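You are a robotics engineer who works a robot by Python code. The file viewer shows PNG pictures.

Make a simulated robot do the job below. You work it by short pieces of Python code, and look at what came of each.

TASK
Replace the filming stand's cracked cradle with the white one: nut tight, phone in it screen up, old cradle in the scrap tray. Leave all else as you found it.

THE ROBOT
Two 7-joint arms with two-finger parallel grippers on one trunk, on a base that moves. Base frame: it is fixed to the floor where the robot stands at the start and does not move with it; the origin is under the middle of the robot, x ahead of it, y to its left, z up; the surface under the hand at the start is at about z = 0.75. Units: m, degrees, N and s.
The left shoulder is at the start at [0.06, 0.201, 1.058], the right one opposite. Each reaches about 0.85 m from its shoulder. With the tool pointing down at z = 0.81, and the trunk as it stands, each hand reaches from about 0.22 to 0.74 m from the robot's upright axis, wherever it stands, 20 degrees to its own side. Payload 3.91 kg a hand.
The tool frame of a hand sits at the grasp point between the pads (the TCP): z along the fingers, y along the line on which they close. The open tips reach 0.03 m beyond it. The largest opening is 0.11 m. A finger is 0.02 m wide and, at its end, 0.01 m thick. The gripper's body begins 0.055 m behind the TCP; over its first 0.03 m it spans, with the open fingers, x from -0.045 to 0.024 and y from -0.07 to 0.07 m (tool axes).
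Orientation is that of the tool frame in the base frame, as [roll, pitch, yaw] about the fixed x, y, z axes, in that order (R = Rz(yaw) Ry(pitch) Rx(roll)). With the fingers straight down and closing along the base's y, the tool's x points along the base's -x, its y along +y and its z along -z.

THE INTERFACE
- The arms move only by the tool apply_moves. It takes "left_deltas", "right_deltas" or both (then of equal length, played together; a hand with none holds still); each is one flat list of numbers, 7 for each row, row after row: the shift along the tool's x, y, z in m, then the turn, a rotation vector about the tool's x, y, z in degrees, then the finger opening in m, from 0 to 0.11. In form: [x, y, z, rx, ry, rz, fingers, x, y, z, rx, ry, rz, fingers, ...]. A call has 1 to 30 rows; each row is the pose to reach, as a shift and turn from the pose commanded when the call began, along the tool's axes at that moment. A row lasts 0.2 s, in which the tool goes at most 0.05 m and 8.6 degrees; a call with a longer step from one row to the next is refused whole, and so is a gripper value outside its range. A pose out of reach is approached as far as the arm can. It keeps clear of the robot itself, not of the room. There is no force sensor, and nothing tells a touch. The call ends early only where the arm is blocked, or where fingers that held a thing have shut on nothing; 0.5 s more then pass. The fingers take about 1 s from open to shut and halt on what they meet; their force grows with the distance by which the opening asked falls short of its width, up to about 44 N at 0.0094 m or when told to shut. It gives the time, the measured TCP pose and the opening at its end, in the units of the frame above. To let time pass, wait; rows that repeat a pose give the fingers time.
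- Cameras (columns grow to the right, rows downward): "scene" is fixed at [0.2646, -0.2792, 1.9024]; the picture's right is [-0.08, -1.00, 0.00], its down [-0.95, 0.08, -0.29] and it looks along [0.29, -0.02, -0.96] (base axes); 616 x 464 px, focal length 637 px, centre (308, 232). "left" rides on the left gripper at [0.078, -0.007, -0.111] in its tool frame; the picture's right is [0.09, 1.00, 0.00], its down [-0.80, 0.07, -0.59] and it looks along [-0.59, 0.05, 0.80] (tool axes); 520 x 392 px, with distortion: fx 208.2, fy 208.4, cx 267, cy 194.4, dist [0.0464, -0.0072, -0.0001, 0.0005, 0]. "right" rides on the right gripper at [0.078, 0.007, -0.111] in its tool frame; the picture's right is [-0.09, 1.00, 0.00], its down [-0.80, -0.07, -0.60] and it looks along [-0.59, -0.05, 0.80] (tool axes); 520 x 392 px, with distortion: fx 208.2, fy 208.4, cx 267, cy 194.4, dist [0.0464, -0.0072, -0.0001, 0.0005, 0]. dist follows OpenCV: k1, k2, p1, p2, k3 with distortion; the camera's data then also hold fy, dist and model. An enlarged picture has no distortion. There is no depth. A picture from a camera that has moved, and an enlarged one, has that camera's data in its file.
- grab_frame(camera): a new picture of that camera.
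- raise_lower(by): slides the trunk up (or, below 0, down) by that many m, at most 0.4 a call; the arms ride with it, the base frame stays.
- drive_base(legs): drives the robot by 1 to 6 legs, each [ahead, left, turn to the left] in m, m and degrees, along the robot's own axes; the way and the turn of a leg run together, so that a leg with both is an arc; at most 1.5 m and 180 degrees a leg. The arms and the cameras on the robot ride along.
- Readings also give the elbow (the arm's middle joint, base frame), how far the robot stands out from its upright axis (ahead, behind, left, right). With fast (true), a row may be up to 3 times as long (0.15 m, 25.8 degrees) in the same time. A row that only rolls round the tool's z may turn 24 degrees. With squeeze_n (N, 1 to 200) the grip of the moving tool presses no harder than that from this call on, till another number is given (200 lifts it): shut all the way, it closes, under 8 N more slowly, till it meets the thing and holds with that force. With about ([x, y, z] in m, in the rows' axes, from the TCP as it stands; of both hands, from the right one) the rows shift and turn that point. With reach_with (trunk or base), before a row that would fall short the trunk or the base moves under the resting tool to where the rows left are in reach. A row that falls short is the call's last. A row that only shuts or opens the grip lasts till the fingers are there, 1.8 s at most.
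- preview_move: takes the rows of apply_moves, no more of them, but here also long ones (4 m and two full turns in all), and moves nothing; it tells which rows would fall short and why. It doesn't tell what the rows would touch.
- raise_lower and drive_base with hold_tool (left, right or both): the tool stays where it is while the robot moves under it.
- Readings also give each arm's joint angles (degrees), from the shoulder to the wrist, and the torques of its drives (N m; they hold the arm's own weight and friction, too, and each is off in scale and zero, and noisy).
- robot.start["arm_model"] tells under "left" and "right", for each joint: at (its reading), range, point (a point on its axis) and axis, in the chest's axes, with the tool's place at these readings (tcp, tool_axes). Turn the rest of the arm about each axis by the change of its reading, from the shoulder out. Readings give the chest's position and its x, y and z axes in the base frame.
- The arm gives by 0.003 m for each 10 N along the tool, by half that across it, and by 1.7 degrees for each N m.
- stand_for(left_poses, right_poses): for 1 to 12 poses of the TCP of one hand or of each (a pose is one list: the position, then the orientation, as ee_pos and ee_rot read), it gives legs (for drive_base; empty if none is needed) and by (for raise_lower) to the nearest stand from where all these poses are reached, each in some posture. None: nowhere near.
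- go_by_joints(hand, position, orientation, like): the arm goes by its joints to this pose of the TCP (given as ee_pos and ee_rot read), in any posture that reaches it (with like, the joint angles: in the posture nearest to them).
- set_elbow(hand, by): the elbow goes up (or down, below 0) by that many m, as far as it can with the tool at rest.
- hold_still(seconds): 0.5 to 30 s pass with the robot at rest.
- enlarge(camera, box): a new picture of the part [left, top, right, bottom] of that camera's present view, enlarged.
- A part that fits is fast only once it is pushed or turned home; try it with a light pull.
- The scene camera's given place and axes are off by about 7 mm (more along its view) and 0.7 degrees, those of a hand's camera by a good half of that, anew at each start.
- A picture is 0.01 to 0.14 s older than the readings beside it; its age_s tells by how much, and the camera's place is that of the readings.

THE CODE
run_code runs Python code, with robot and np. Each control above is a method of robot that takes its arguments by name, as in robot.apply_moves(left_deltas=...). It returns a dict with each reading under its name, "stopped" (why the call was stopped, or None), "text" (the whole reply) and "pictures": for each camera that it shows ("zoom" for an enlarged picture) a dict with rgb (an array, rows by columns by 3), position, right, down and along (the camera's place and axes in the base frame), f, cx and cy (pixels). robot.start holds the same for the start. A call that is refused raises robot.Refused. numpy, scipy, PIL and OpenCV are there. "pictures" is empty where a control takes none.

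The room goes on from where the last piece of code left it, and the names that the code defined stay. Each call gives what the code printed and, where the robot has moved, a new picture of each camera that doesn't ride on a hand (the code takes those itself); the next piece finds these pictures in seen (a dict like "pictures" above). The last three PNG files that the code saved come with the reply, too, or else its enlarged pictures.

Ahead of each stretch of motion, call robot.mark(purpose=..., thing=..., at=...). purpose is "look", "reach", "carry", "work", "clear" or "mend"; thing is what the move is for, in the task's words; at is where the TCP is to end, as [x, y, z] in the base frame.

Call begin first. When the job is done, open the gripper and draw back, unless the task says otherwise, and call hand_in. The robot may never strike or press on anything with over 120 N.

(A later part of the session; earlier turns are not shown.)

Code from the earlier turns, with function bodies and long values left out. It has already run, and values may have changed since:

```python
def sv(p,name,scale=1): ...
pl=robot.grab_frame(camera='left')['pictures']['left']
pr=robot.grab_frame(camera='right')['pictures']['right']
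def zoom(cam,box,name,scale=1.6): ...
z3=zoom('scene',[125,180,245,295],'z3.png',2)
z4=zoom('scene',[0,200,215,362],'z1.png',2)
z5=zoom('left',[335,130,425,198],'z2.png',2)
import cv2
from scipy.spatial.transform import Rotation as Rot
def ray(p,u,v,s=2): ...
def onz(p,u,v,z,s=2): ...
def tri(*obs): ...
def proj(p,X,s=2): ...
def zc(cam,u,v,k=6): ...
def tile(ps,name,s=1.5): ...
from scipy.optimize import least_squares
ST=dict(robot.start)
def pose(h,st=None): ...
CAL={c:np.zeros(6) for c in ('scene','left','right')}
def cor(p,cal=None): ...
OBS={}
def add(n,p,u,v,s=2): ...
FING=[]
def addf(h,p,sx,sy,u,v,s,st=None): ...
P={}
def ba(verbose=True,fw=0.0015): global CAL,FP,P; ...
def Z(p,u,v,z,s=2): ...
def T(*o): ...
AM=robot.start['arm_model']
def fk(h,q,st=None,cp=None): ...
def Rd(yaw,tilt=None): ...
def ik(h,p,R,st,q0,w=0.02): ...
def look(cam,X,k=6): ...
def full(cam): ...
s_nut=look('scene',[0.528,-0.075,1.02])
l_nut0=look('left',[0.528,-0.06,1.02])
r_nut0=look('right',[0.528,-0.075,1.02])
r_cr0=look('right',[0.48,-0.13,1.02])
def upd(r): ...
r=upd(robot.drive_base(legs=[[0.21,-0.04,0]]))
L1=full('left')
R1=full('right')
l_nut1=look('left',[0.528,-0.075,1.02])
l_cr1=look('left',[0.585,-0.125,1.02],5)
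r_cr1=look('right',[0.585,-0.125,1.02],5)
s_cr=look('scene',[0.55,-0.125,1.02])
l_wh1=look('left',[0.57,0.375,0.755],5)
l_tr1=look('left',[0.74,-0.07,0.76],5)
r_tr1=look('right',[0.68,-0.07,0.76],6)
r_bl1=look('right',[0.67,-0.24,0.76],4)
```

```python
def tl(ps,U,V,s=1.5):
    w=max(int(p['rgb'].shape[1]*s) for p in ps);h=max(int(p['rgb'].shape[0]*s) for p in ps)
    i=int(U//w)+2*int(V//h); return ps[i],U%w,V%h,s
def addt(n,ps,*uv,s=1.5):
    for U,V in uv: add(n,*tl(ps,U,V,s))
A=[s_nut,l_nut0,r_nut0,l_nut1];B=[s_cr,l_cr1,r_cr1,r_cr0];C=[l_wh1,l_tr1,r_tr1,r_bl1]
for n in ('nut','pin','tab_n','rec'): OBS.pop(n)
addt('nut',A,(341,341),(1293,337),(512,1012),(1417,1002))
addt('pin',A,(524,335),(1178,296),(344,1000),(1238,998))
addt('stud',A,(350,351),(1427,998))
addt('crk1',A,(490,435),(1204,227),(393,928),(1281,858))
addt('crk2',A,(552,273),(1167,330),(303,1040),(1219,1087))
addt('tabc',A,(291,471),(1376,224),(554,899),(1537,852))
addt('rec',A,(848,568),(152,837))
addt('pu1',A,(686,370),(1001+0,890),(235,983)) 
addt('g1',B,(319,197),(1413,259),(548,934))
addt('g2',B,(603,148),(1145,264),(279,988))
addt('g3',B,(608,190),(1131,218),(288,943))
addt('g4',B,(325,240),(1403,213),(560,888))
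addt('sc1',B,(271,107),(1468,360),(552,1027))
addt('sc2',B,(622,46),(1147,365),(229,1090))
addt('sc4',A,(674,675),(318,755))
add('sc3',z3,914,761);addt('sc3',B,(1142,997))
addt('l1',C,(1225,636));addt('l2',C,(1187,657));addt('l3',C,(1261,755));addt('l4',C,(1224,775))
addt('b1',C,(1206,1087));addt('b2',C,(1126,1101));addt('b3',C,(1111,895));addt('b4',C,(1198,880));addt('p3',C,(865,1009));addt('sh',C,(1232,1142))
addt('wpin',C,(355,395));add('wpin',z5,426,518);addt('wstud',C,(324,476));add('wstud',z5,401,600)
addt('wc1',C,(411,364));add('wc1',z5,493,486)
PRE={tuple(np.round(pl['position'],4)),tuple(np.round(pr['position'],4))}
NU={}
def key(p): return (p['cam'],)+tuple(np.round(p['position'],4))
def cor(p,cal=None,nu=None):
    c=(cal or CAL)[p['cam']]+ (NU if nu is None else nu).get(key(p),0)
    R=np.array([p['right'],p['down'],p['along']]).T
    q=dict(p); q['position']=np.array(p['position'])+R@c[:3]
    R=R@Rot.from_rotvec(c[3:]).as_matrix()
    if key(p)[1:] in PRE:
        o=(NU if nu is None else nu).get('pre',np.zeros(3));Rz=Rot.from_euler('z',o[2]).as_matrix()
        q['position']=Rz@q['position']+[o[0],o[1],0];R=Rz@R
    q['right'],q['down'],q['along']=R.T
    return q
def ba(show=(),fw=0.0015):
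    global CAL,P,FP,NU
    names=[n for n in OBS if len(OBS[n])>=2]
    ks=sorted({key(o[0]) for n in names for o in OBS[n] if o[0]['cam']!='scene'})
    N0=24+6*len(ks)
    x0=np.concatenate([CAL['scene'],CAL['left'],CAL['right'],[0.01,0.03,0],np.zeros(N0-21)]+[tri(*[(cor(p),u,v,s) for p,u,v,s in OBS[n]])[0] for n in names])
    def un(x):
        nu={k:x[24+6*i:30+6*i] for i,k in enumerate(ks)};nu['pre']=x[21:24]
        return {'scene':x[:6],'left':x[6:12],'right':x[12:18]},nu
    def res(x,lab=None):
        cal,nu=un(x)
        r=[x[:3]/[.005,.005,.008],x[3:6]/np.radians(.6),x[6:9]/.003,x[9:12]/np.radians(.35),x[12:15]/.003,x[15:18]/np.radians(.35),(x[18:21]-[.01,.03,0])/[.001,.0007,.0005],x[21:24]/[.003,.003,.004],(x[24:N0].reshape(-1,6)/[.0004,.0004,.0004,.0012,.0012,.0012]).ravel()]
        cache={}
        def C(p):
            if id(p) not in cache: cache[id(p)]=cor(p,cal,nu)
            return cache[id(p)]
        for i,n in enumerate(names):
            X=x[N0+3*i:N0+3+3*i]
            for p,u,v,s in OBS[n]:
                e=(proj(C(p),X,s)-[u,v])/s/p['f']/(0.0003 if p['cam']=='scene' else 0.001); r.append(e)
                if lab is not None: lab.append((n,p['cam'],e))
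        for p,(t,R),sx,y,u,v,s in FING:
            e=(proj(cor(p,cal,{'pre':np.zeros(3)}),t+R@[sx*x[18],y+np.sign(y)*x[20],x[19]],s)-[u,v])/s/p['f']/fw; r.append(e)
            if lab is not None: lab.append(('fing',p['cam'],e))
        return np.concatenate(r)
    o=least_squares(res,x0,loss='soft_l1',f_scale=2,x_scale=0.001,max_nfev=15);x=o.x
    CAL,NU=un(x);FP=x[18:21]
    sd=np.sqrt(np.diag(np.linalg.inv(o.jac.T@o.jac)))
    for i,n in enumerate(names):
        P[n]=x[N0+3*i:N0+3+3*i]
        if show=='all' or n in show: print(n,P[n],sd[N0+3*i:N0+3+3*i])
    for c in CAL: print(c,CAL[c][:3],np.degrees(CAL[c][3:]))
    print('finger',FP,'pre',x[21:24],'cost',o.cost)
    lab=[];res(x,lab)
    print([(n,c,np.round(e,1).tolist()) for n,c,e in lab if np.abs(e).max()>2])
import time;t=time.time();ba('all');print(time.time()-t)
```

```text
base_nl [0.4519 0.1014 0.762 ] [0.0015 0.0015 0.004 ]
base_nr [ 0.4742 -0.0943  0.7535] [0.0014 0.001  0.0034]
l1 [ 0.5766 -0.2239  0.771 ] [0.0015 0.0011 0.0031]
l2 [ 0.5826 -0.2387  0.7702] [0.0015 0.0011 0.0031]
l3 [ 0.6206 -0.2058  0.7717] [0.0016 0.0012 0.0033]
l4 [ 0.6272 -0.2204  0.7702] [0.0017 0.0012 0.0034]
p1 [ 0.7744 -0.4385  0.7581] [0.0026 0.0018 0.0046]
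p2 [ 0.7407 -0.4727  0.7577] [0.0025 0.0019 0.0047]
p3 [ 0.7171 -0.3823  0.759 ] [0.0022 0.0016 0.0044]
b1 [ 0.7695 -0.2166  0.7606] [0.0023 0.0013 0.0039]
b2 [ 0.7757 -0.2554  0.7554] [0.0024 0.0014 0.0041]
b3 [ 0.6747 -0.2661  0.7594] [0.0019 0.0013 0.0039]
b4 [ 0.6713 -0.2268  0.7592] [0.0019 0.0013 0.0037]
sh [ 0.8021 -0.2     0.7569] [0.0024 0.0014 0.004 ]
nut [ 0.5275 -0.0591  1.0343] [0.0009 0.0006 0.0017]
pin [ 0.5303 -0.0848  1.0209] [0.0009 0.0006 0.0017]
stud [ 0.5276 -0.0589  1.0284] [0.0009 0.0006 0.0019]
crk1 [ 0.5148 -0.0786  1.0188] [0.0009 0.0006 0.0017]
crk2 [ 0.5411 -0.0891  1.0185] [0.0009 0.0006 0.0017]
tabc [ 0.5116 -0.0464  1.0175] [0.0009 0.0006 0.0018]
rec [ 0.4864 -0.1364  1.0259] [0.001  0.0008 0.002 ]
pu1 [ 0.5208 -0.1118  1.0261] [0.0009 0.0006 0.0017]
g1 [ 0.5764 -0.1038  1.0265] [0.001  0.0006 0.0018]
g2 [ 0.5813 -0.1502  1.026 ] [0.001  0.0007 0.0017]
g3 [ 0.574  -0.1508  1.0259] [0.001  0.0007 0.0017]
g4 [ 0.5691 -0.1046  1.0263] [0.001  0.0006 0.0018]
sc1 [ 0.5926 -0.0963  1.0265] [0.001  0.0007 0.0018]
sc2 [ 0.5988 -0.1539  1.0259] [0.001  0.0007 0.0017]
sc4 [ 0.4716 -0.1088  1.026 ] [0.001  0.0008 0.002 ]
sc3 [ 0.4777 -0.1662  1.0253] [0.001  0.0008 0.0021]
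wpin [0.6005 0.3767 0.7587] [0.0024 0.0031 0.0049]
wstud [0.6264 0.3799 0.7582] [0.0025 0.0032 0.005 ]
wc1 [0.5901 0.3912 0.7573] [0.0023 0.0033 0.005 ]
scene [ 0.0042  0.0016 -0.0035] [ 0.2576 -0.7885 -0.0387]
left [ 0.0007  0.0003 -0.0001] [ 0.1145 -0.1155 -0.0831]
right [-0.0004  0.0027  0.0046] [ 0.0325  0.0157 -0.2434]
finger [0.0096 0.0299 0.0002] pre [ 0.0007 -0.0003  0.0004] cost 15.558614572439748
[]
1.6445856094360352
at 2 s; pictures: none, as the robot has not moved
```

```python
from scipy.spatial.transform import Slerp
CMD={h:pose(h) for h in('left','right')};GR={'left':0.11,'right':0.11}
def sync(h): CMD[h]=pose(h)
def yawof(R): return np.degrees(np.arctan2(R[1,0],R[0,0]))
def path(h,wps,v=0.042,w=7.5,rad=0.04,ease=2.0,n=None):
    """wps: (pos,R or None,grip or None); rounded corners, eased ends -> list of (p,R,g)"""
    p0,R0=CMD[h];K=[np.r_[p0,0,0,0,GR[h]]];Rp=R0;g=GR[h]
    for p,R,gg in wps:
        Rp=Rp if R is None else R; g=g if gg is None else gg
        K.append(np.r_[p,Rot.from_matrix(Rp@R0.T).as_rotvec(degrees=True),g])
    D=[K[0]]
    for i in range(1,len(K)-1):
        a,b,c=K[i-1:i+2];la=np.linalg.norm(a[:3]-b[:3])+1e-9;lc=np.linalg.norm(c[:3]-b[:3])+1e-9
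        r=rad[i-1] if np.ndim(rad) else rad
        A_=b+(a-b)*min(r/la,.5);C_=b+(c-b)*min(r/lc,.5)
        D+=[(1-t)**2*A_+2*t*(1-t)*b+t*t*C_ for t in np.linspace(0,1,9)]
    D=np.array(D+[K[-1]]);d=np.diff(D,axis=0)
    s=np.r_[0,np.cumsum(np.maximum(np.linalg.norm(d[:,:3],axis=1)/v,np.linalg.norm(d[:,3:6],axis=1)/w)+1e-9)]
    N=1
    while True:
        t=np.arange(N)+.5;sp=np.minimum(1,np.minimum(t+.25,N-t+.25)/ease) if ease else np.ones(N)
        if sp.sum()>=s[-1] and (n is None or N>=n):break
        N+=1
    u=np.cumsum(sp)/sp.sum()*s[-1]
    X=np.array([np.interp(u,s,D[:,j]) for j in range(7)]).T
    return [(x[:3],Rot.from_rotvec(x[3:6],degrees=True).as_matrix()@R0,float(x[6])) for x in X]
def rows(h,tr):
    p0,R0=CMD[h];o=[]
    for p,R,g in tr: o+=list(R0.T@(p-p0))+list(Rot.from_matrix(R0.T@R).as_rotvec(degrees=True))+[min(max(g,0),0.11)]
    return [float(x) for x in o]
def show(h):
    print(h,'pos',ST[h+'_ee_pos'],'rot',ST[h+'_ee_rot'],'w',ST[h+'_gripper_width'],'cmd',CMD[h][0],round(yawof(CMD[h][1]),1),'\n  q',ST[h+'_joint angles'],'tq',ST[h+'_joint torques'],'elbow',ST[h+'_elbow'],'chest z',ST['chest position'][2])
def run(left=None,right=None,preview=False,quiet=False,**kw):
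    trs={h:list(t) for h,t in(('left',left),('right',right)) if t}
    N=max(len(t) for t in trs.values())
    for t in trs.values(): t+=[t[-1]]*(N-len(t))
    if preview:
        print(N,robot.preview_move(**{h+'_deltas':rows(h,t[::-1][::(N+29)//30][::-1]) for h,t in trs.items()})['text']);return
    for i in range(0,N,30):
        r=upd(robot.apply_moves(**{h+'_deltas':rows(h,t[i:i+30]) for h,t in trs.items()},**kw))
        for h,t in trs.items():
            e=t[i:i+30][-1];CMD[h]=(e[0],e[1]);GR[h]=e[2]
        if r['stopped']:
            print(r['text'])
            for h in trs: sync(h)
            break
    if not quiet:
        for h in trs: show(h)
    return r
YAW=5.85;ea=np.array([np.cos(np.radians(YAW)),np.sin(np.radians(YAW)),0]);eb=np.array([-ea[1],ea[0],0]);ez=np.array([0,0,1.])
PH=np.mean([P[k] for k in('sc1','sc2','sc3','sc4')],axis=0)
def at(p,z): return np.array([p[0],p[1],z])
G=PH-0.0135*ea
tr=path('right',[(at(G,1.15)+[0.003,-0.015,0],Rd(180+YAW),0.078),(at(G,1.085),None,None)],rad=0.05)
tl_=path('left',[([0.46,0.17,1.2],Rd(180),0.11)])
run(tl_,tr,preview=True)
robot.mark(purpose='reach',thing='phone',at=at(G,1.085).tolist())
r=run(tl_,tr);print(r['text'])
R2=full('right');sv(R2,'r.png',2);sv(full('left'),'l.png',2)
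```

```text
10 every row is in reach
left pos [0.4574, 0.1726, 1.1998] rot [180.0, 0.0, 179.8] w 0.1096 cmd [0.46 0.17 1.2 ] 180.0 
  q [-34.4, -15.6, -3.4, 104.7, -18.3, 101.1, 29.3] tq [-1.0, 0.72, 1.54, -8.22, 0.05, -0.03, 0.06] elbow [0.1916, 0.32, 1.3453] chest z 1.0581
right pos [0.5215, -0.1299, 1.0847] rot [-179.8, 0.0, -174.2] w 0.0781 cmd [ 0.5217 -0.1327  1.085 ] -174.2 
  q [-5.3, 8.8, 33.8, 112.1, -21.2, 74.9, 41.6] tq [-0.94, -5.55, 1.35, -5.75, 0.12, -0.02, -0.17] elbow [0.3146, -0.3515, 1.3736] chest z 1.0581
clock: 5.0
left_ee_pos: [0.4574, 0.1726, 1.1998]
left_ee_rot: [180.0, 0.0, 179.8]
left_gripper_width: 0.1096
left_joint angles: [-34.4, -15.6, -3.4, 104.7, -18.3, 101.1, 29.3]
left_joint torques: [-1.0, 0.72, 1.54, -8.22, 0.05, -0.03, 0.06]
left_elbow: [0.1916, 0.32, 1.3453]
right_ee_pos: [0.5215, -0.1299, 1.0847]
right_ee_rot: [-179.8, 0.0, -174.2]
right_gripper_width: 0.0781
right_joint angles: [-5.3, 8.8, 33.8, 112.1, -21.2, 74.9, 41.6]
right_joint torques: [-0.94, -5.55, 1.35, -5.75, 0.12, -0.02, -0.17]
right_elbow: [0.3146, -0.3515, 1.3736]
left joints allow a turn about the tool's z of: [230.0, -150.0]
right joints allow a turn about the tool's z of: [130.0, -260.0]
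trunk travel left (down, up): [-0.502, 0.088]
robot x, y, heading: [0.2047, -0.041, -0.3]
stands out: [0.369, 0.287, 0.439, 0.386]
chest position: [0.2051, -0.0403, 1.0581]
chest axes: [[1.0, -0.0023, -0.0007], [0.0023, 1.0, -0.0003], [0.0007, 0.0003, 1.0]]
at 5 s; pictures: scene, r.png, l.png
```

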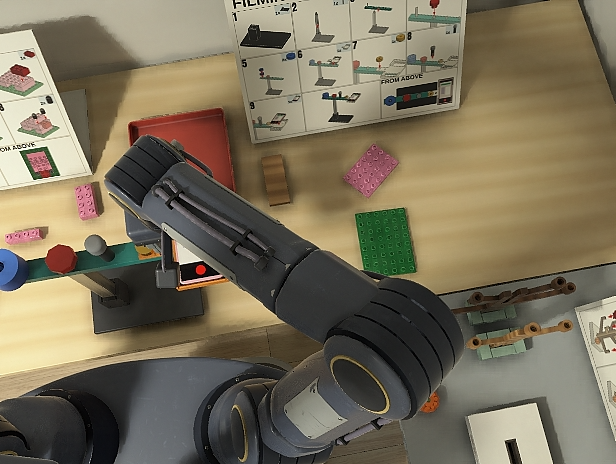

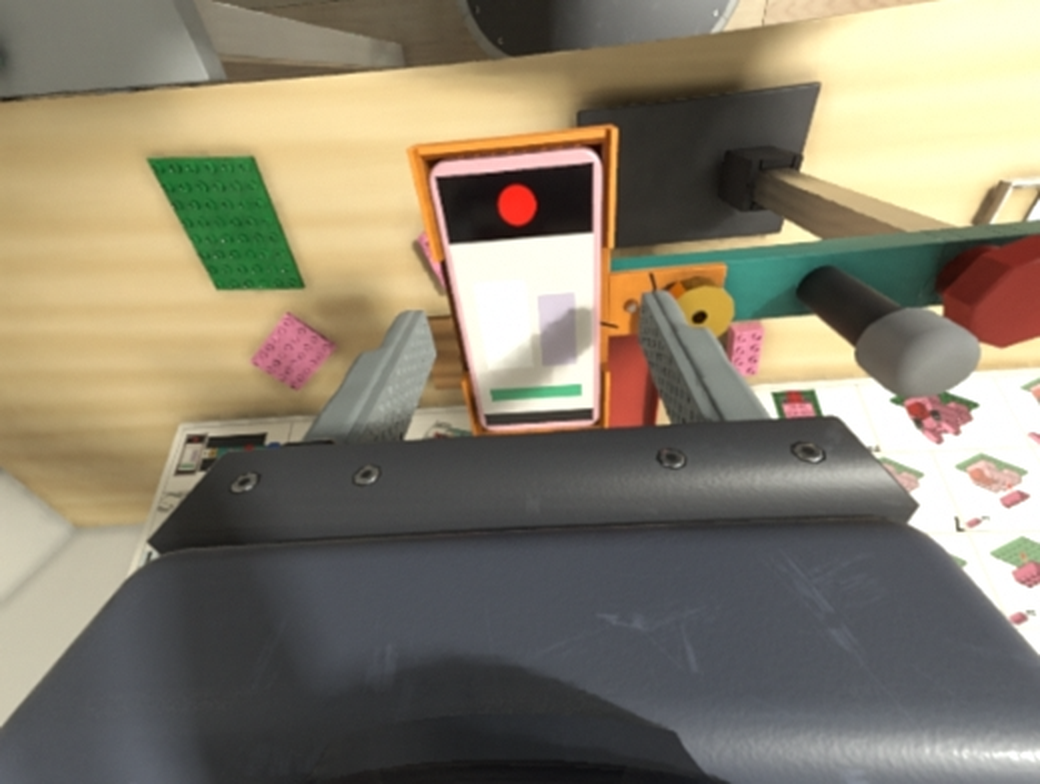

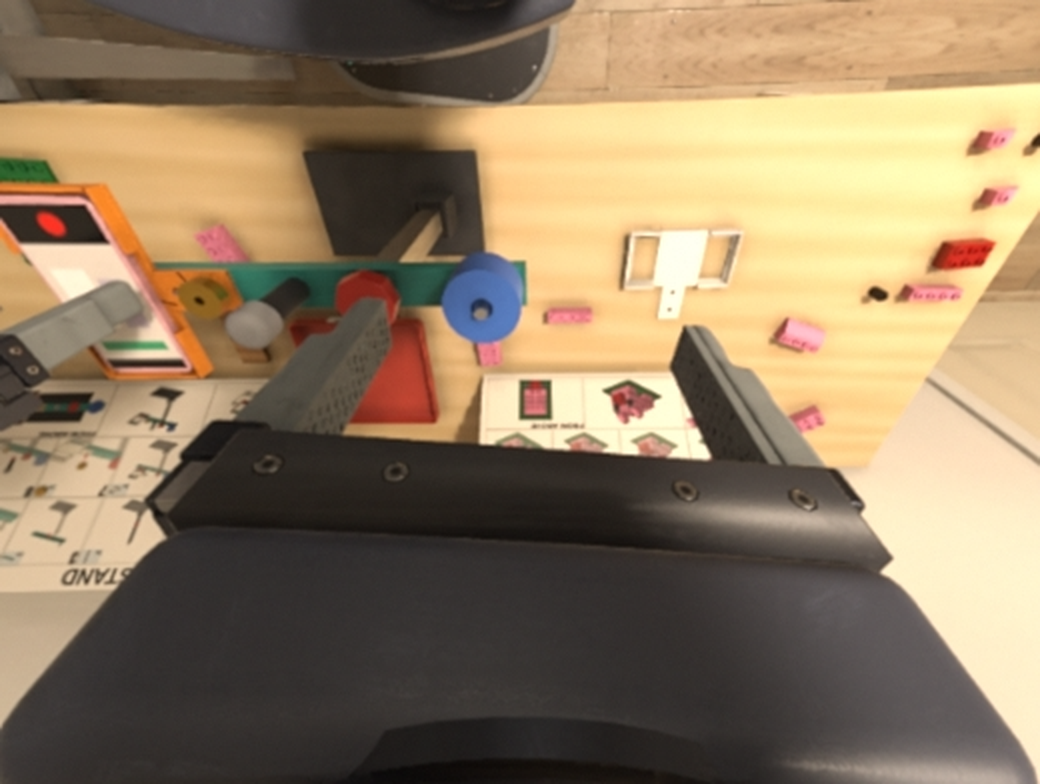

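```python
sync('left');sync('right')
A=[zc('right',258,105,4),zc('right',325,160,5),zc('right',240,180,5),look('left',[0.53,-0.08,1.03],4)]
tile(A,'z1.png',1.5)
l_wh2=look('left',[0.57,0.375,0.755],6);sv(l_wh2,'z2.png',2)
```

```text
at 5 s; pictures: z1.png, z2.png
```

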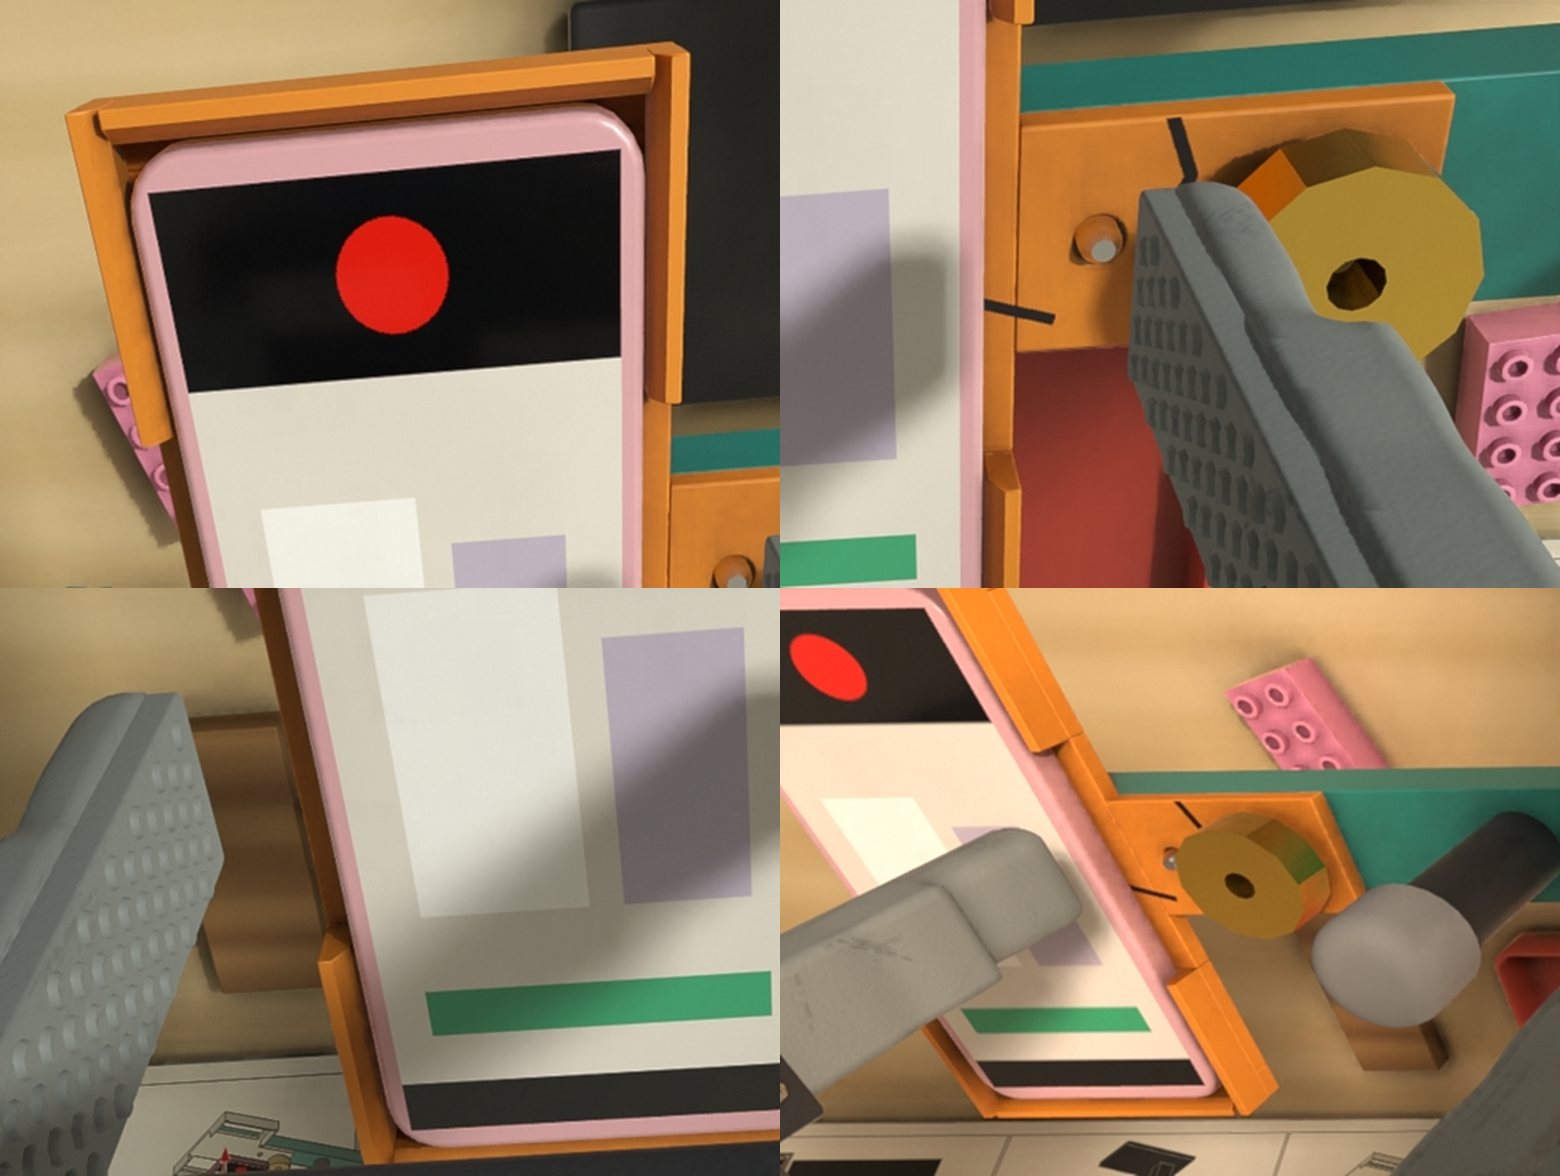

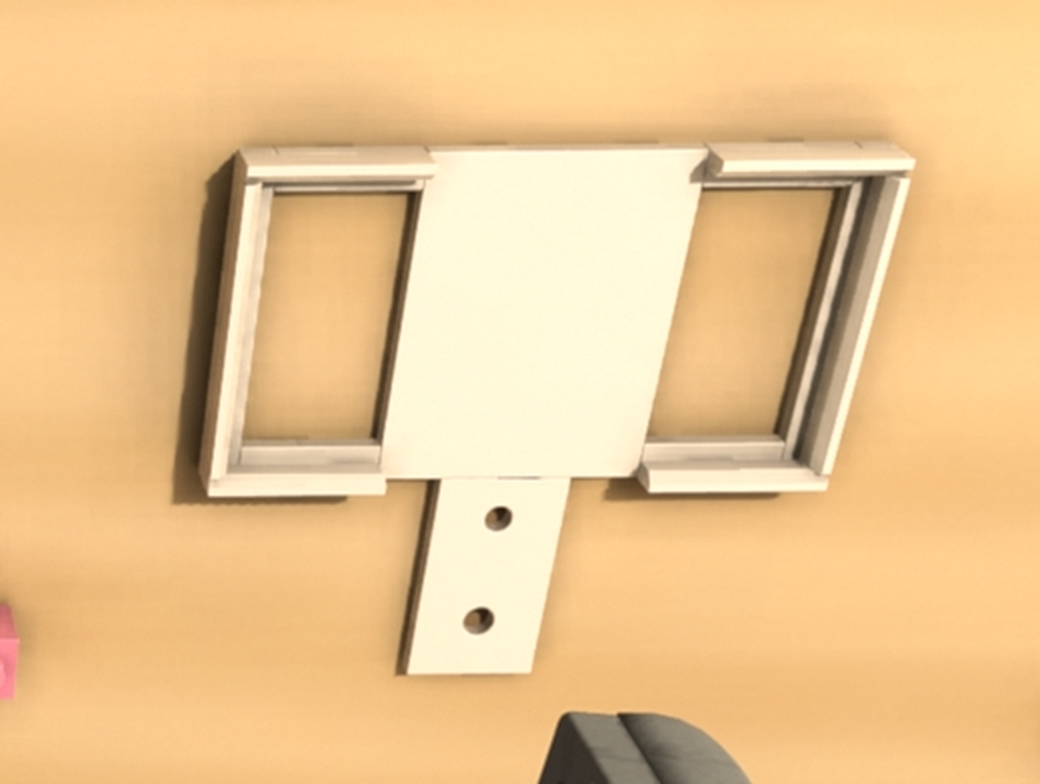

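```python
addt('sc3',A,(148,193));addt('sc4',A,(620,149),(925,608));addt('rec',A,(392,275),(829,667))
addt('pin',A,(1103,250));addt('nut',A,(1356,284),(1239,885));addt('crk1',A,(1174,118),(1178,802));addt('crk2',A,(1054,319),(1176,899));addt('tabc',A,(1454,96),(1316,796))
addt('pu1',A,(889,189),(743,628));addt('g3',A,(425,993),(961,1009));addt('g2',A,(433,1036),(978,1033));addt('g4',A,(771,971),(1135,1007));addt('g1',A,(772,1015),(1152,1032));addt('sc2',A,(410,1130),(1001,1088));addt('sc1',A,(1206,1085))
addt('l1',A,(1276,695));addt('l2',A,(1245,706));addt('b2',A,(1365,1069),(224,992))
add('wpin',l_wh2,498,518);add('wstud',l_wh2,478,620);add('wc1',l_wh2,570,477)
addf('right',A[1],1,1,1141-780,190,1.5);addf('right',A[1],-1,1,1128-780,370,1.5);addf('right',A[2],1,-1,181,694-588,1.5);addf('right',A[2],-1,-1,225,860-588,1.5)
ba(('nut','pin','stud','tabc','crk1','sc1','sc2','sc3','sc4','b1','b2','b3','b4','wpin','wstud','l1','sh'))
PH=np.mean([P[k] for k in('sc1','sc2','sc3','sc4')],axis=0);print(PH)
d=P['sc1']-P['sc4']+P['sc2']-P['sc3'];print('yaw',np.degrees(np.arctan2(d[1],d[0])))
def Zt(ps,U,V,z,s=1.5):
    p,u,v,s=tl(ps,U,V,s);return Z(p,u,v,z,s)
def loc(X,O): return np.array([(X-O)@ea,(X-O)@eb,X[2]])
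print('wall ends',loc(Zt(A,660,402,1.030),PH),loc(Zt(A,1000,452,1.018),PH),loc(Zt(A,150,445,1.03),PH),'pin',loc(P['pin'],PH))
print('phone edges',loc(Zt(A,642,450,1.024),PH),loc(Zt(A,187,480,1.024),PH),'floor edges',loc(Zt(A,671,450,1.018),PH),loc(Zt(A,172,490,1.018),PH))
print('wall top',T(tl(A,678,402),tl(A,1032,750)), 'mic',T(tl(A,1378,972),(z4,535,247),(R2,915,358)))
```

```text
l1 [ 0.576  -0.2253  0.7709] [0.0011 0.0007 0.0019]
b1 [ 0.7688 -0.2181  0.761 ] [0.0018 0.0009 0.0032]
b2 [ 0.7743 -0.2571  0.7574] [0.0015 0.0009 0.0022]
b3 [ 0.674  -0.2676  0.76  ] [0.0016 0.0008 0.0033]
b4 [ 0.6706 -0.2283  0.7597] [0.0015 0.0008 0.0031]
sh [ 0.8015 -0.2016  0.7572] [0.0019 0.0009 0.0032]
nut [ 0.5269 -0.0599  1.0346] [0.0007 0.0004 0.0013]
pin [ 0.5296 -0.0856  1.0211] [0.0007 0.0004 0.0013]
stud [ 0.5269 -0.0596  1.0284] [0.0007 0.0004 0.0015]
crk1 [ 0.5141 -0.0793  1.0188] [0.0007 0.0004 0.0013]
tabc [ 0.511  -0.0471  1.0173] [0.0007 0.0004 0.0013]
sc1 [ 0.592  -0.0971  1.0267] [0.0007 0.0004 0.0013]
sc2 [ 0.5983 -0.1547  1.0259] [0.0008 0.0004 0.0013]
sc4 [ 0.4709 -0.1096  1.0263] [0.0007 0.0004 0.0013]
sc3 [ 0.4767 -0.1671  1.0263] [0.0007 0.0004 0.0014]
wpin [0.5999 0.3756 0.7584] [0.0016 0.0016 0.0029]
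wstud [0.6255 0.3782 0.7585] [0.0017 0.0016 0.0029]
scene [ 0.003   0.0022 -0.0048] [ 0.2645 -0.6573 -0.0481]
left [ 0.0011  0.0005 -0.001 ] [ 0.1645 -0.2484 -0.1039]
right [0.0003 0.0028 0.0038] [ 0.0284 -0.1549 -0.3526]
finger [0.0097 0.03   0.0006] pre [ 0.0004 -0.0004  0.0005] cost 33.28765306881347
[('sc2', 'left', [-3.2, -0.4])]
[ 0.5345 -0.1321  1.0263]
yaw 5.837292966636875
wall ends [-0.0314  0.0337  1.03  ] [0.03   0.0352 1.018 ] [-0.0313 -0.0347  1.03  ] pin [-0.0001  0.0468  1.0211]
phone edges [-0.0229  0.0321  1.024 ] [-0.0238 -0.0322  1.024 ] floor edges [-0.0203  0.037   1.018 ] [-0.0203 -0.0362  1.018 ]
wall top (array([ 0.5001, -0.0992,  1.0285]), array([0.0001, 0.0001])) mic (array([ 0.5214, -0.003 ,  1.0766]), array([0.0011, 0.002 , 0.0019]))
at 5 s; pictures: none, as the robot has not moved
```

```python
G=at(PH-0.0145*ea,1.0497)
robot.mark(purpose='reach',thing='phone',at=G.tolist())
tr=path('right',[(at(G,1.068),Rd(180+YAW),0.074),(G,None,None)],v=0.015,rad=0.005)
tr+=[(G,Rd(180+YAW),0.0)]
r=run(right=tr,squeeze_n=28)
PHG=pose('right')
R3=full('right');sv(R3,'r.png',2)
A3=[zc('right',258,125,3),zc('right',310,165,6),zc('right',215,170,6),look('left',[0.52,-0.1,1.03],6)];tile(A3,'z1.png')
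```

```text
right pos [0.519, -0.1349, 1.0521] rot [179.8, 0.0, -174.3] w 0.0637 cmd [ 0.5201 -0.1336  1.0497] -174.2 
  q [-4.1, 10.1, 32.3, 117.3, -22.8, 68.1, 41.9] tq [-1.21, -5.37, 1.31, -6.09, -0.15, 0.26, -0.15] elbow [0.3245, -0.3522, 1.3707] chest z 1.0581
at 7 s; pictures: scene, r.png, z1.png
```

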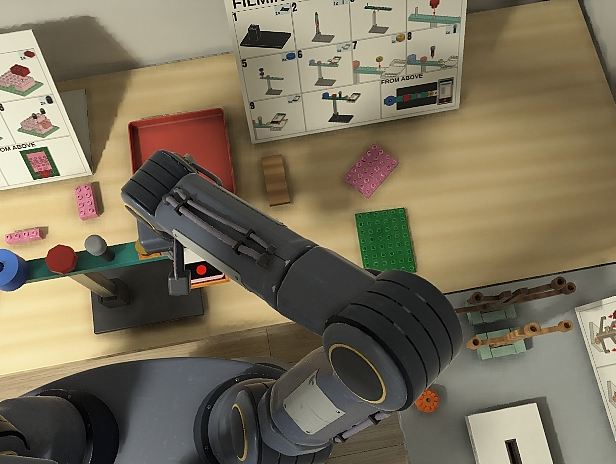

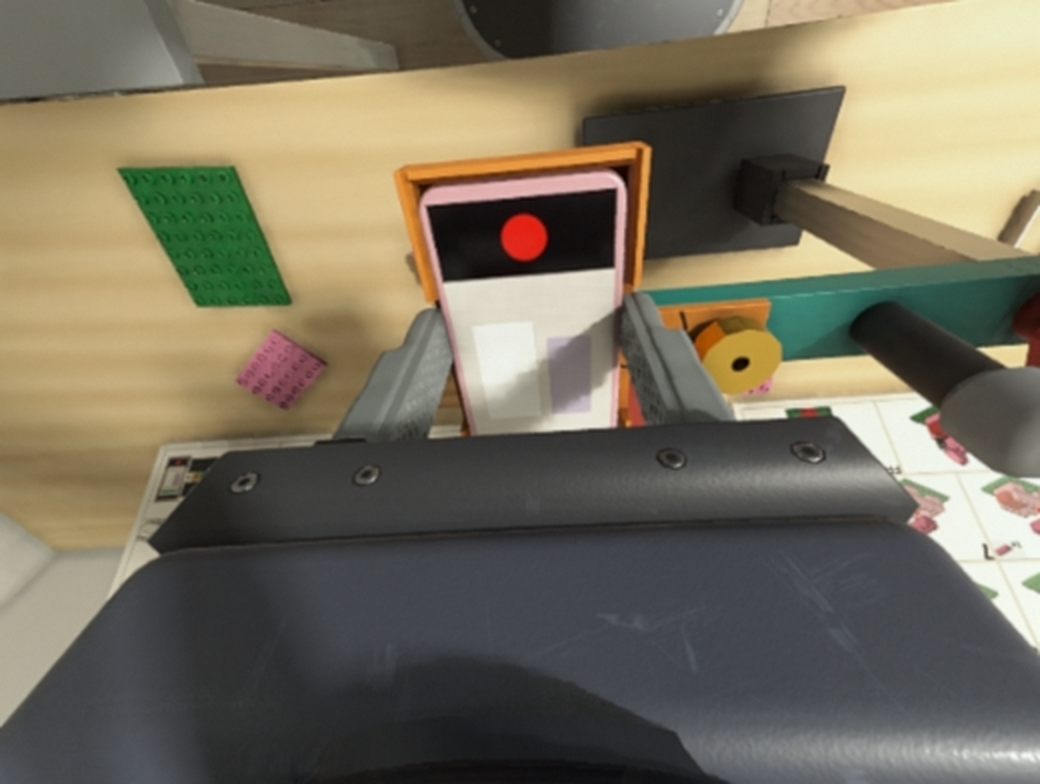

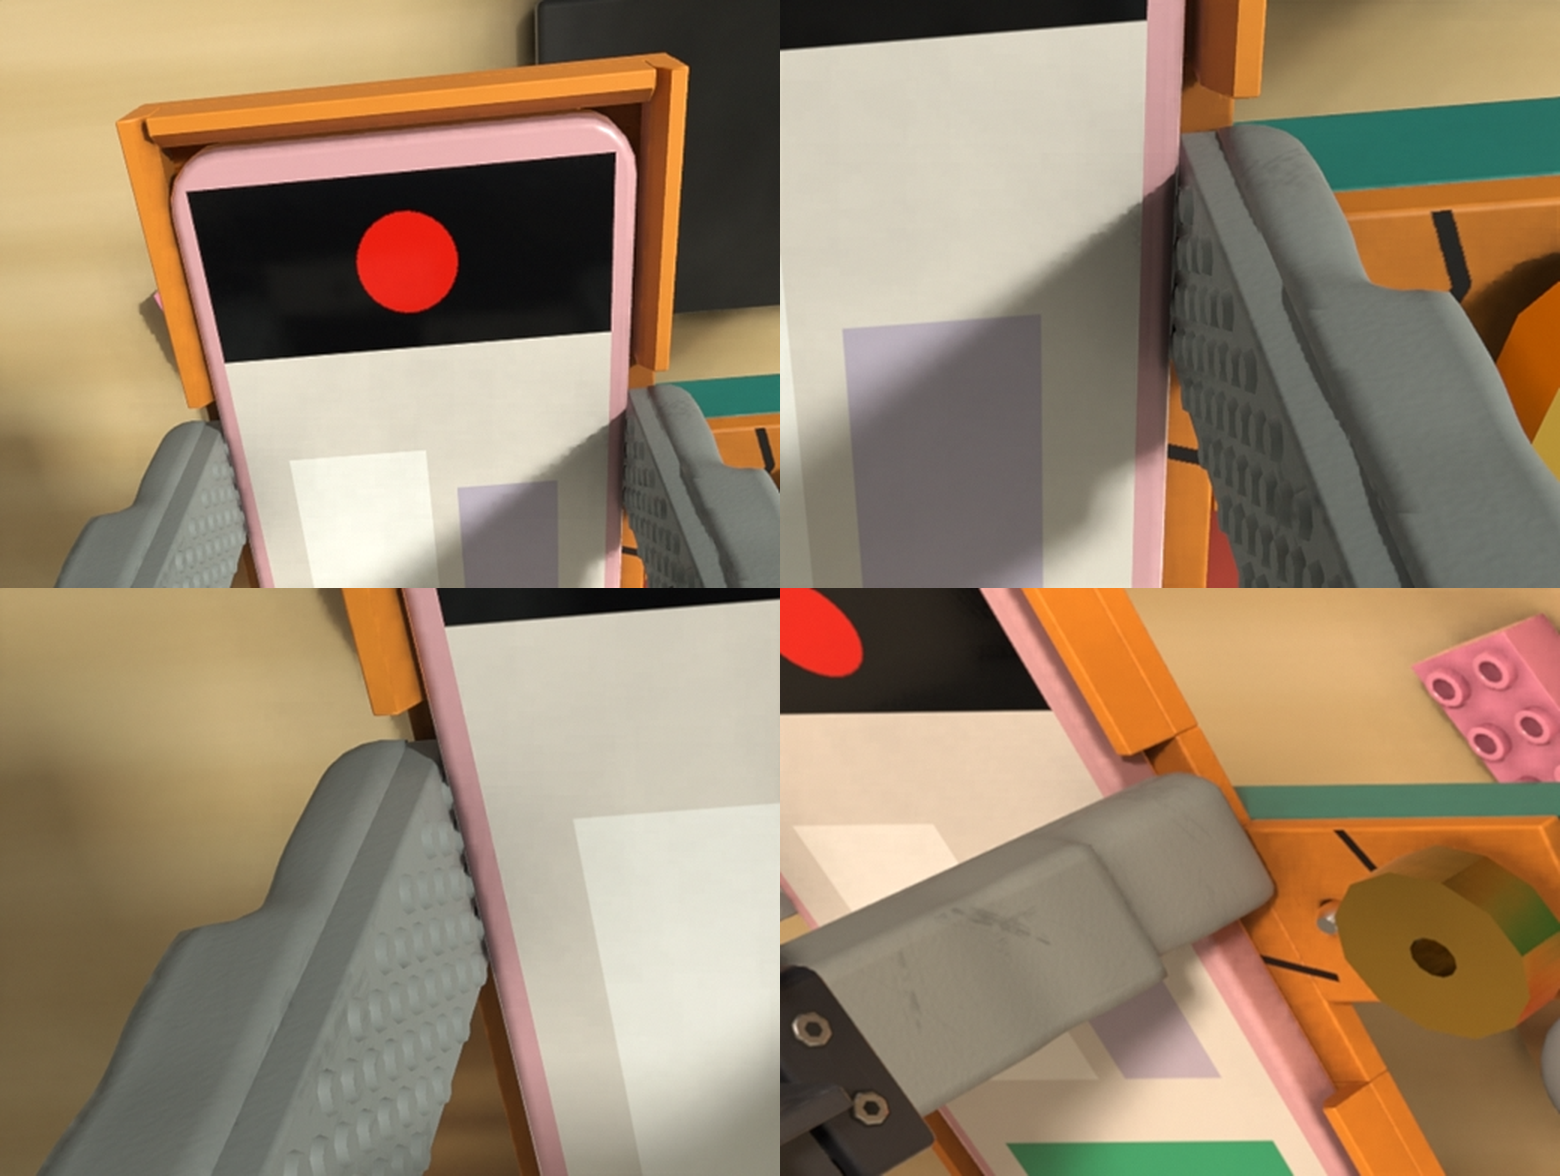

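```python
def fitpose(model,obs,x0=None,fixrot=False):
    c=np.mean([model[n] for n,_ in obs],axis=0)
    def f(x):
        R=Rot.from_rotvec(x[3:]).as_matrix()
        r=[(proj(cor(o[0]),c+x[:3]+R@(model[n]-c),o[3])-o[1:3])/o[3]/o[0]['f']/0.001 for n,o in obs]
        return np.concatenate(r+[x[3:5]/(1e-4 if fixrot else 0.3)])
    o=least_squares(f,np.zeros(6) if x0 is None else x0,x_scale=0.001);x=o.x;R=Rot.from_rotvec(x[3:]).as_matrix()
    print('shift',x[:3],'rot',np.degrees(x[3:]),'cost',round(o.cost,1))
    return lambda X:c+x[:3]+R@(X-c)
PHM={k:P[k].copy() for k in('sc1','sc2','sc3','sc4','rec','pu1','g1','g2','g3','g4')};PH0=PH.copy()
F=fitpose(PHM,[('sc3',tl(A3,186,192)),('sc4',tl(A3,616,152)),('rec',tl(A3,407,262)),('pu1',tl(A3,1040,315)),('g3',tl(A3,1006,1144)),('g4',tl(A3,1272,1141))])
t,R=pose('right');print('phone top centre in tool',R.T@(F(PH0)-t))
print('nut seen',T((R3,740,364,2),tl(A3,1433,958)),P['nut'])
```

```text
shift [ 0.0004 -0.0013 -0.0007] rot [-0.1671  0.3826 -0.1122] cost 1.3
phone top centre in tool [-0.016  -0.0002  0.0266]
nut seen (array([ 0.5272, -0.0603,  1.0336]), array([0.0002, 0.0002])) [ 0.5269 -0.0599  1.0346]
at 7 s; pictures: none, as the robot has not moved
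```

```python
p0,R0=CMD['right'];G2=p0+[0.001,0.0008,-0.0035]
robot.mark(purpose='mend',thing='phone',at=G2.tolist())
r=run(right=[(p0,R0,0.070),(G2,R0,0.070),(G2,R0,0.070),(G2,R0,0.0)],squeeze_n=30)
A3=[zc('right',258,125,3),zc('right',310,165,6),zc('right',215,170,6),look('left',[0.52,-0.1,1.03],6)];tile(A3,'z1.png')
```

```text
right pos [0.5187, -0.1349, 1.0488] rot [179.7, -0.1, -174.1] w 0.0637 cmd [ 0.5211 -0.1328  1.0462] -174.2 
  q [-4.1, 10.6, 32.2, 117.3, -23.1, 67.8, 41.9] tq [-1.5, -5.39, 1.55, -4.86, 0.14, -0.33, -0.1] elbow [0.3275, -0.3514, 1.37] chest z 1.0581
at 10 s; pictures: scene, z1.png
```

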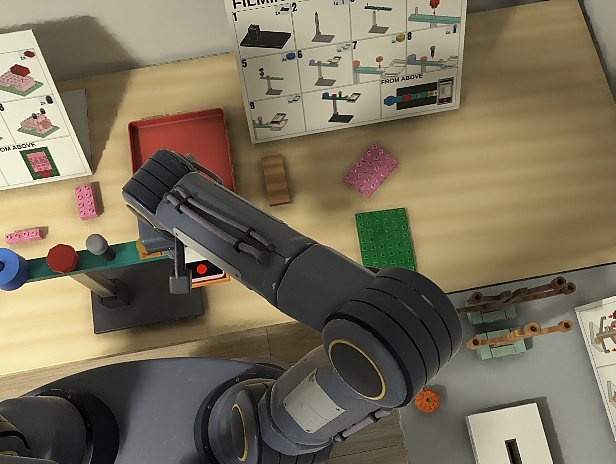

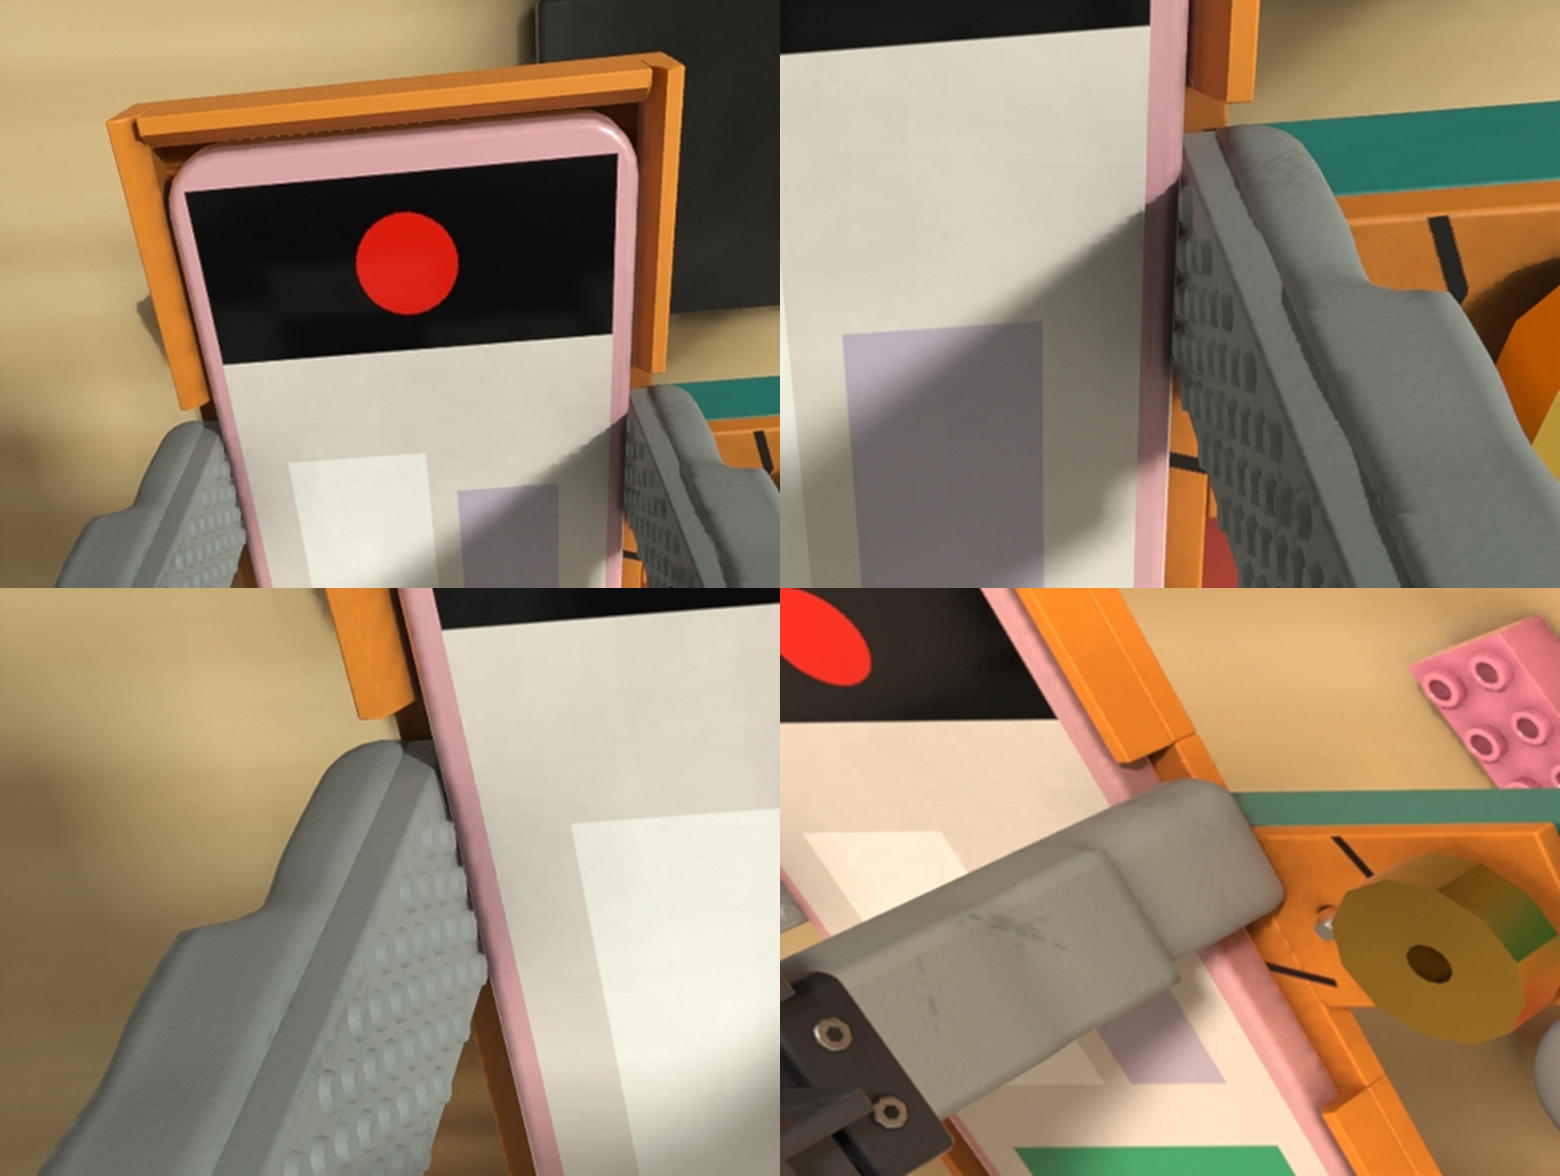

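```python
F=fitpose(PHM,[('sc3',tl(A3,184,193)),('sc4',tl(A3,618,153)),('rec',tl(A3,407,263)),('pu1',tl(A3,1042,321)),('g3',tl(A3,1013,1149)),('g4',tl(A3,1278,1146))])
t,R=pose('right');print('phone top centre in tool',R.T@(F(PH0)-t))
z4b=zoom('scene',[0,200,215,362],'z2.png',2)
def shift(a,b,box):
    l,t,r,bo=box
    A_=cv2.cvtColor(np.uint8(a['rgb']),cv2.COLOR_RGB2GRAY).astype(np.float32);B_=cv2.cvtColor(np.uint8(b['rgb']),cv2.COLOR_RGB2GRAY).astype(np.float32)
    g=lambda I:np.hypot(cv2.Sobel(I,cv2.CV_32F,1,0),cv2.Sobel(I,cv2.CV_32F,0,1))
    m=12;l0=max(l-m,0);t0=max(t-m,0)
    M=cv2.matchTemplate(g(B_)[t0:bo+m,l0:r+m],g(A_)[t:bo,l:r],cv2.TM_CCOEFF_NORMED)
    y,x=np.unravel_index(M.argmax(),M.shape)
    def sp(a,b,c): return 0.5*(a-c)/(a-2*b+c)
    dx=sp(*M[y,x-1:x+2]) if 0<x<M.shape[1]-1 else 0;dy=sp(*M[y-1:y+2,x]) if 0<y<M.shape[0]-1 else 0
    return np.round([l0+x+dx-l,t0+y+dy-t,M.max()],2)
def standcheck():
    b=robot.enlarge(camera='scene',box=[0,200,215,362])['pictures']['zoom']
    print('stand px (0.5-0.6mm each): red',shift(z4,b,(125,122,225,215)),'baseL',shift(z4,b,(258,350,310,395)),'baseR',shift(z4,b,(545,300,600,340)),'lego',shift(z4,b,(15,80,125,130)))
    return b
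standcheck();print(ST['left_ee_pos'],ST['left_ee_rot'],ST['chest position'],ST['chest axes'])
```

```text
shift [ 0.001  -0.0009 -0.0008] rot [0.2976 0.7789 0.2436] cost 3.0
phone top centre in tool [-0.0169  0.0001  0.0235]
stand px (0.5-0.6mm each): red [ 2.92 -1.73  0.85] baseL [ 0. -0.  1.] baseR [-0.07 -0.09  0.76] lego [ 0. -0.  1.]
[0.4574, 0.1725, 1.1997] [180.0, 0.0, 179.8] [0.2051, -0.0404, 1.0581] [[1.0, -0.0023, -0.0007], [0.0023, 1.0, -0.0002], [0.0007, 0.0002, 1.0]]
at 10 s; pictures: z2.png
```

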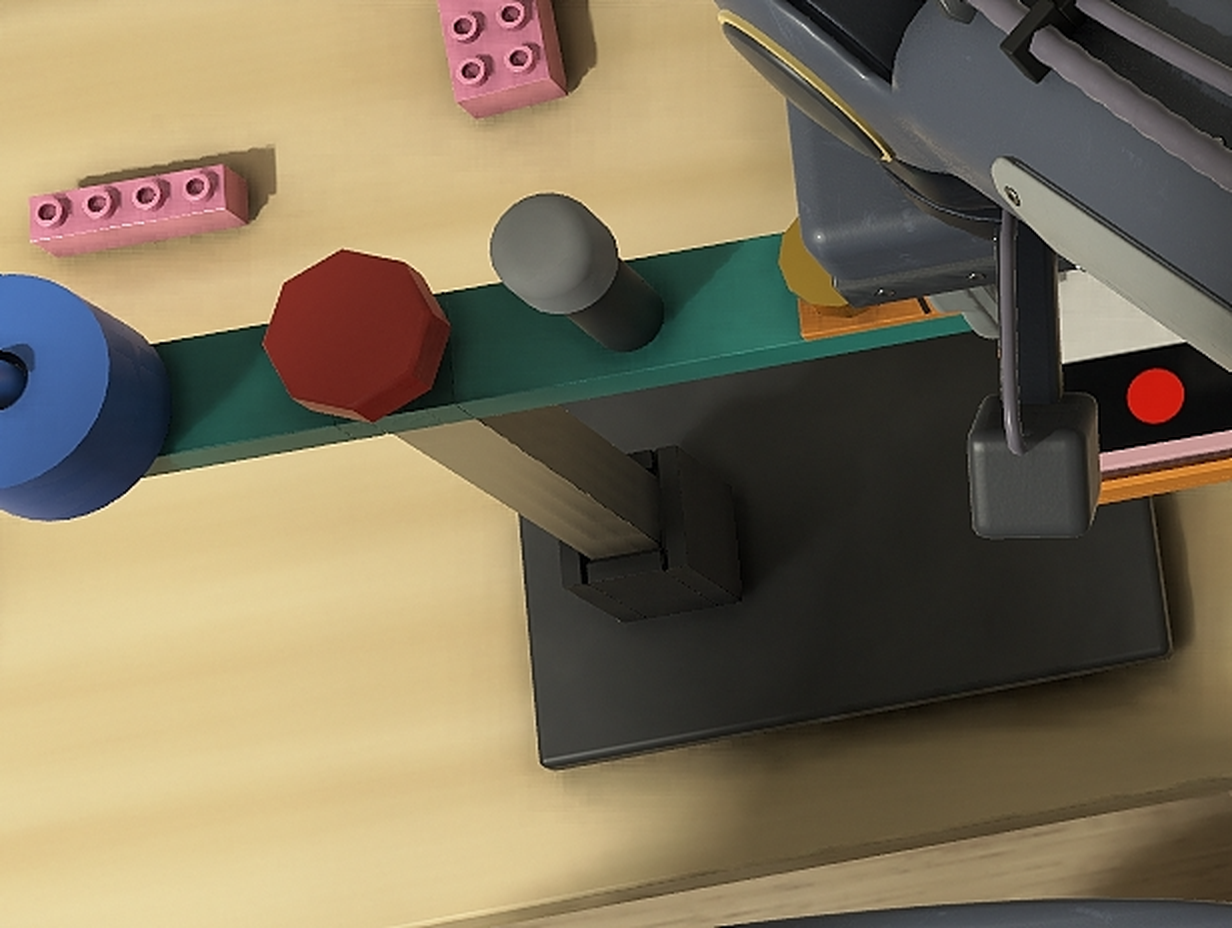

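```python
PHG=pose('right');PHG_cmd=CMD['right']
p0,R0=CMD['right']
robot.mark(purpose='carry',thing='phone',at=(PHG[0]+0.04*ez).tolist())
r=run(right=path('right',[(p0+0.04*ez,None,None)],v=0.014))
A4=[zc('right',258,125,3),full('right'),look('left',[0.52,-0.11,1.04],3),look('left',[0.52,-0.07,1.03],6)];tile(A4,'z1.png');standcheck();
print(shift(A3[0],A4[0],(200,120,350,230)))
```

```text
right pos [0.5197, -0.1346, 1.0879] rot [179.8, -0.1, -174.2] w 0.0637 cmd [ 0.5211 -0.1328  1.0862] -174.2 
  q [-5.0, 7.8, 33.0, 112.2, -20.2, 75.0, 40.0] tq [-1.25, -5.1, 1.4, -6.16, 0.02, -0.22, -0.12] elbow [0.3106, -0.3513, 1.3742] chest z 1.0581
stand px (0.5-0.6mm each): red [-3.4   0.44  0.79] baseL [-0. -0.  1.] baseR [-0.07 -0.08  0.77] lego [ 0. -0.  1.]
[0.01 0.   1.  ]
at 12 s; pictures: scene, z1.png
```

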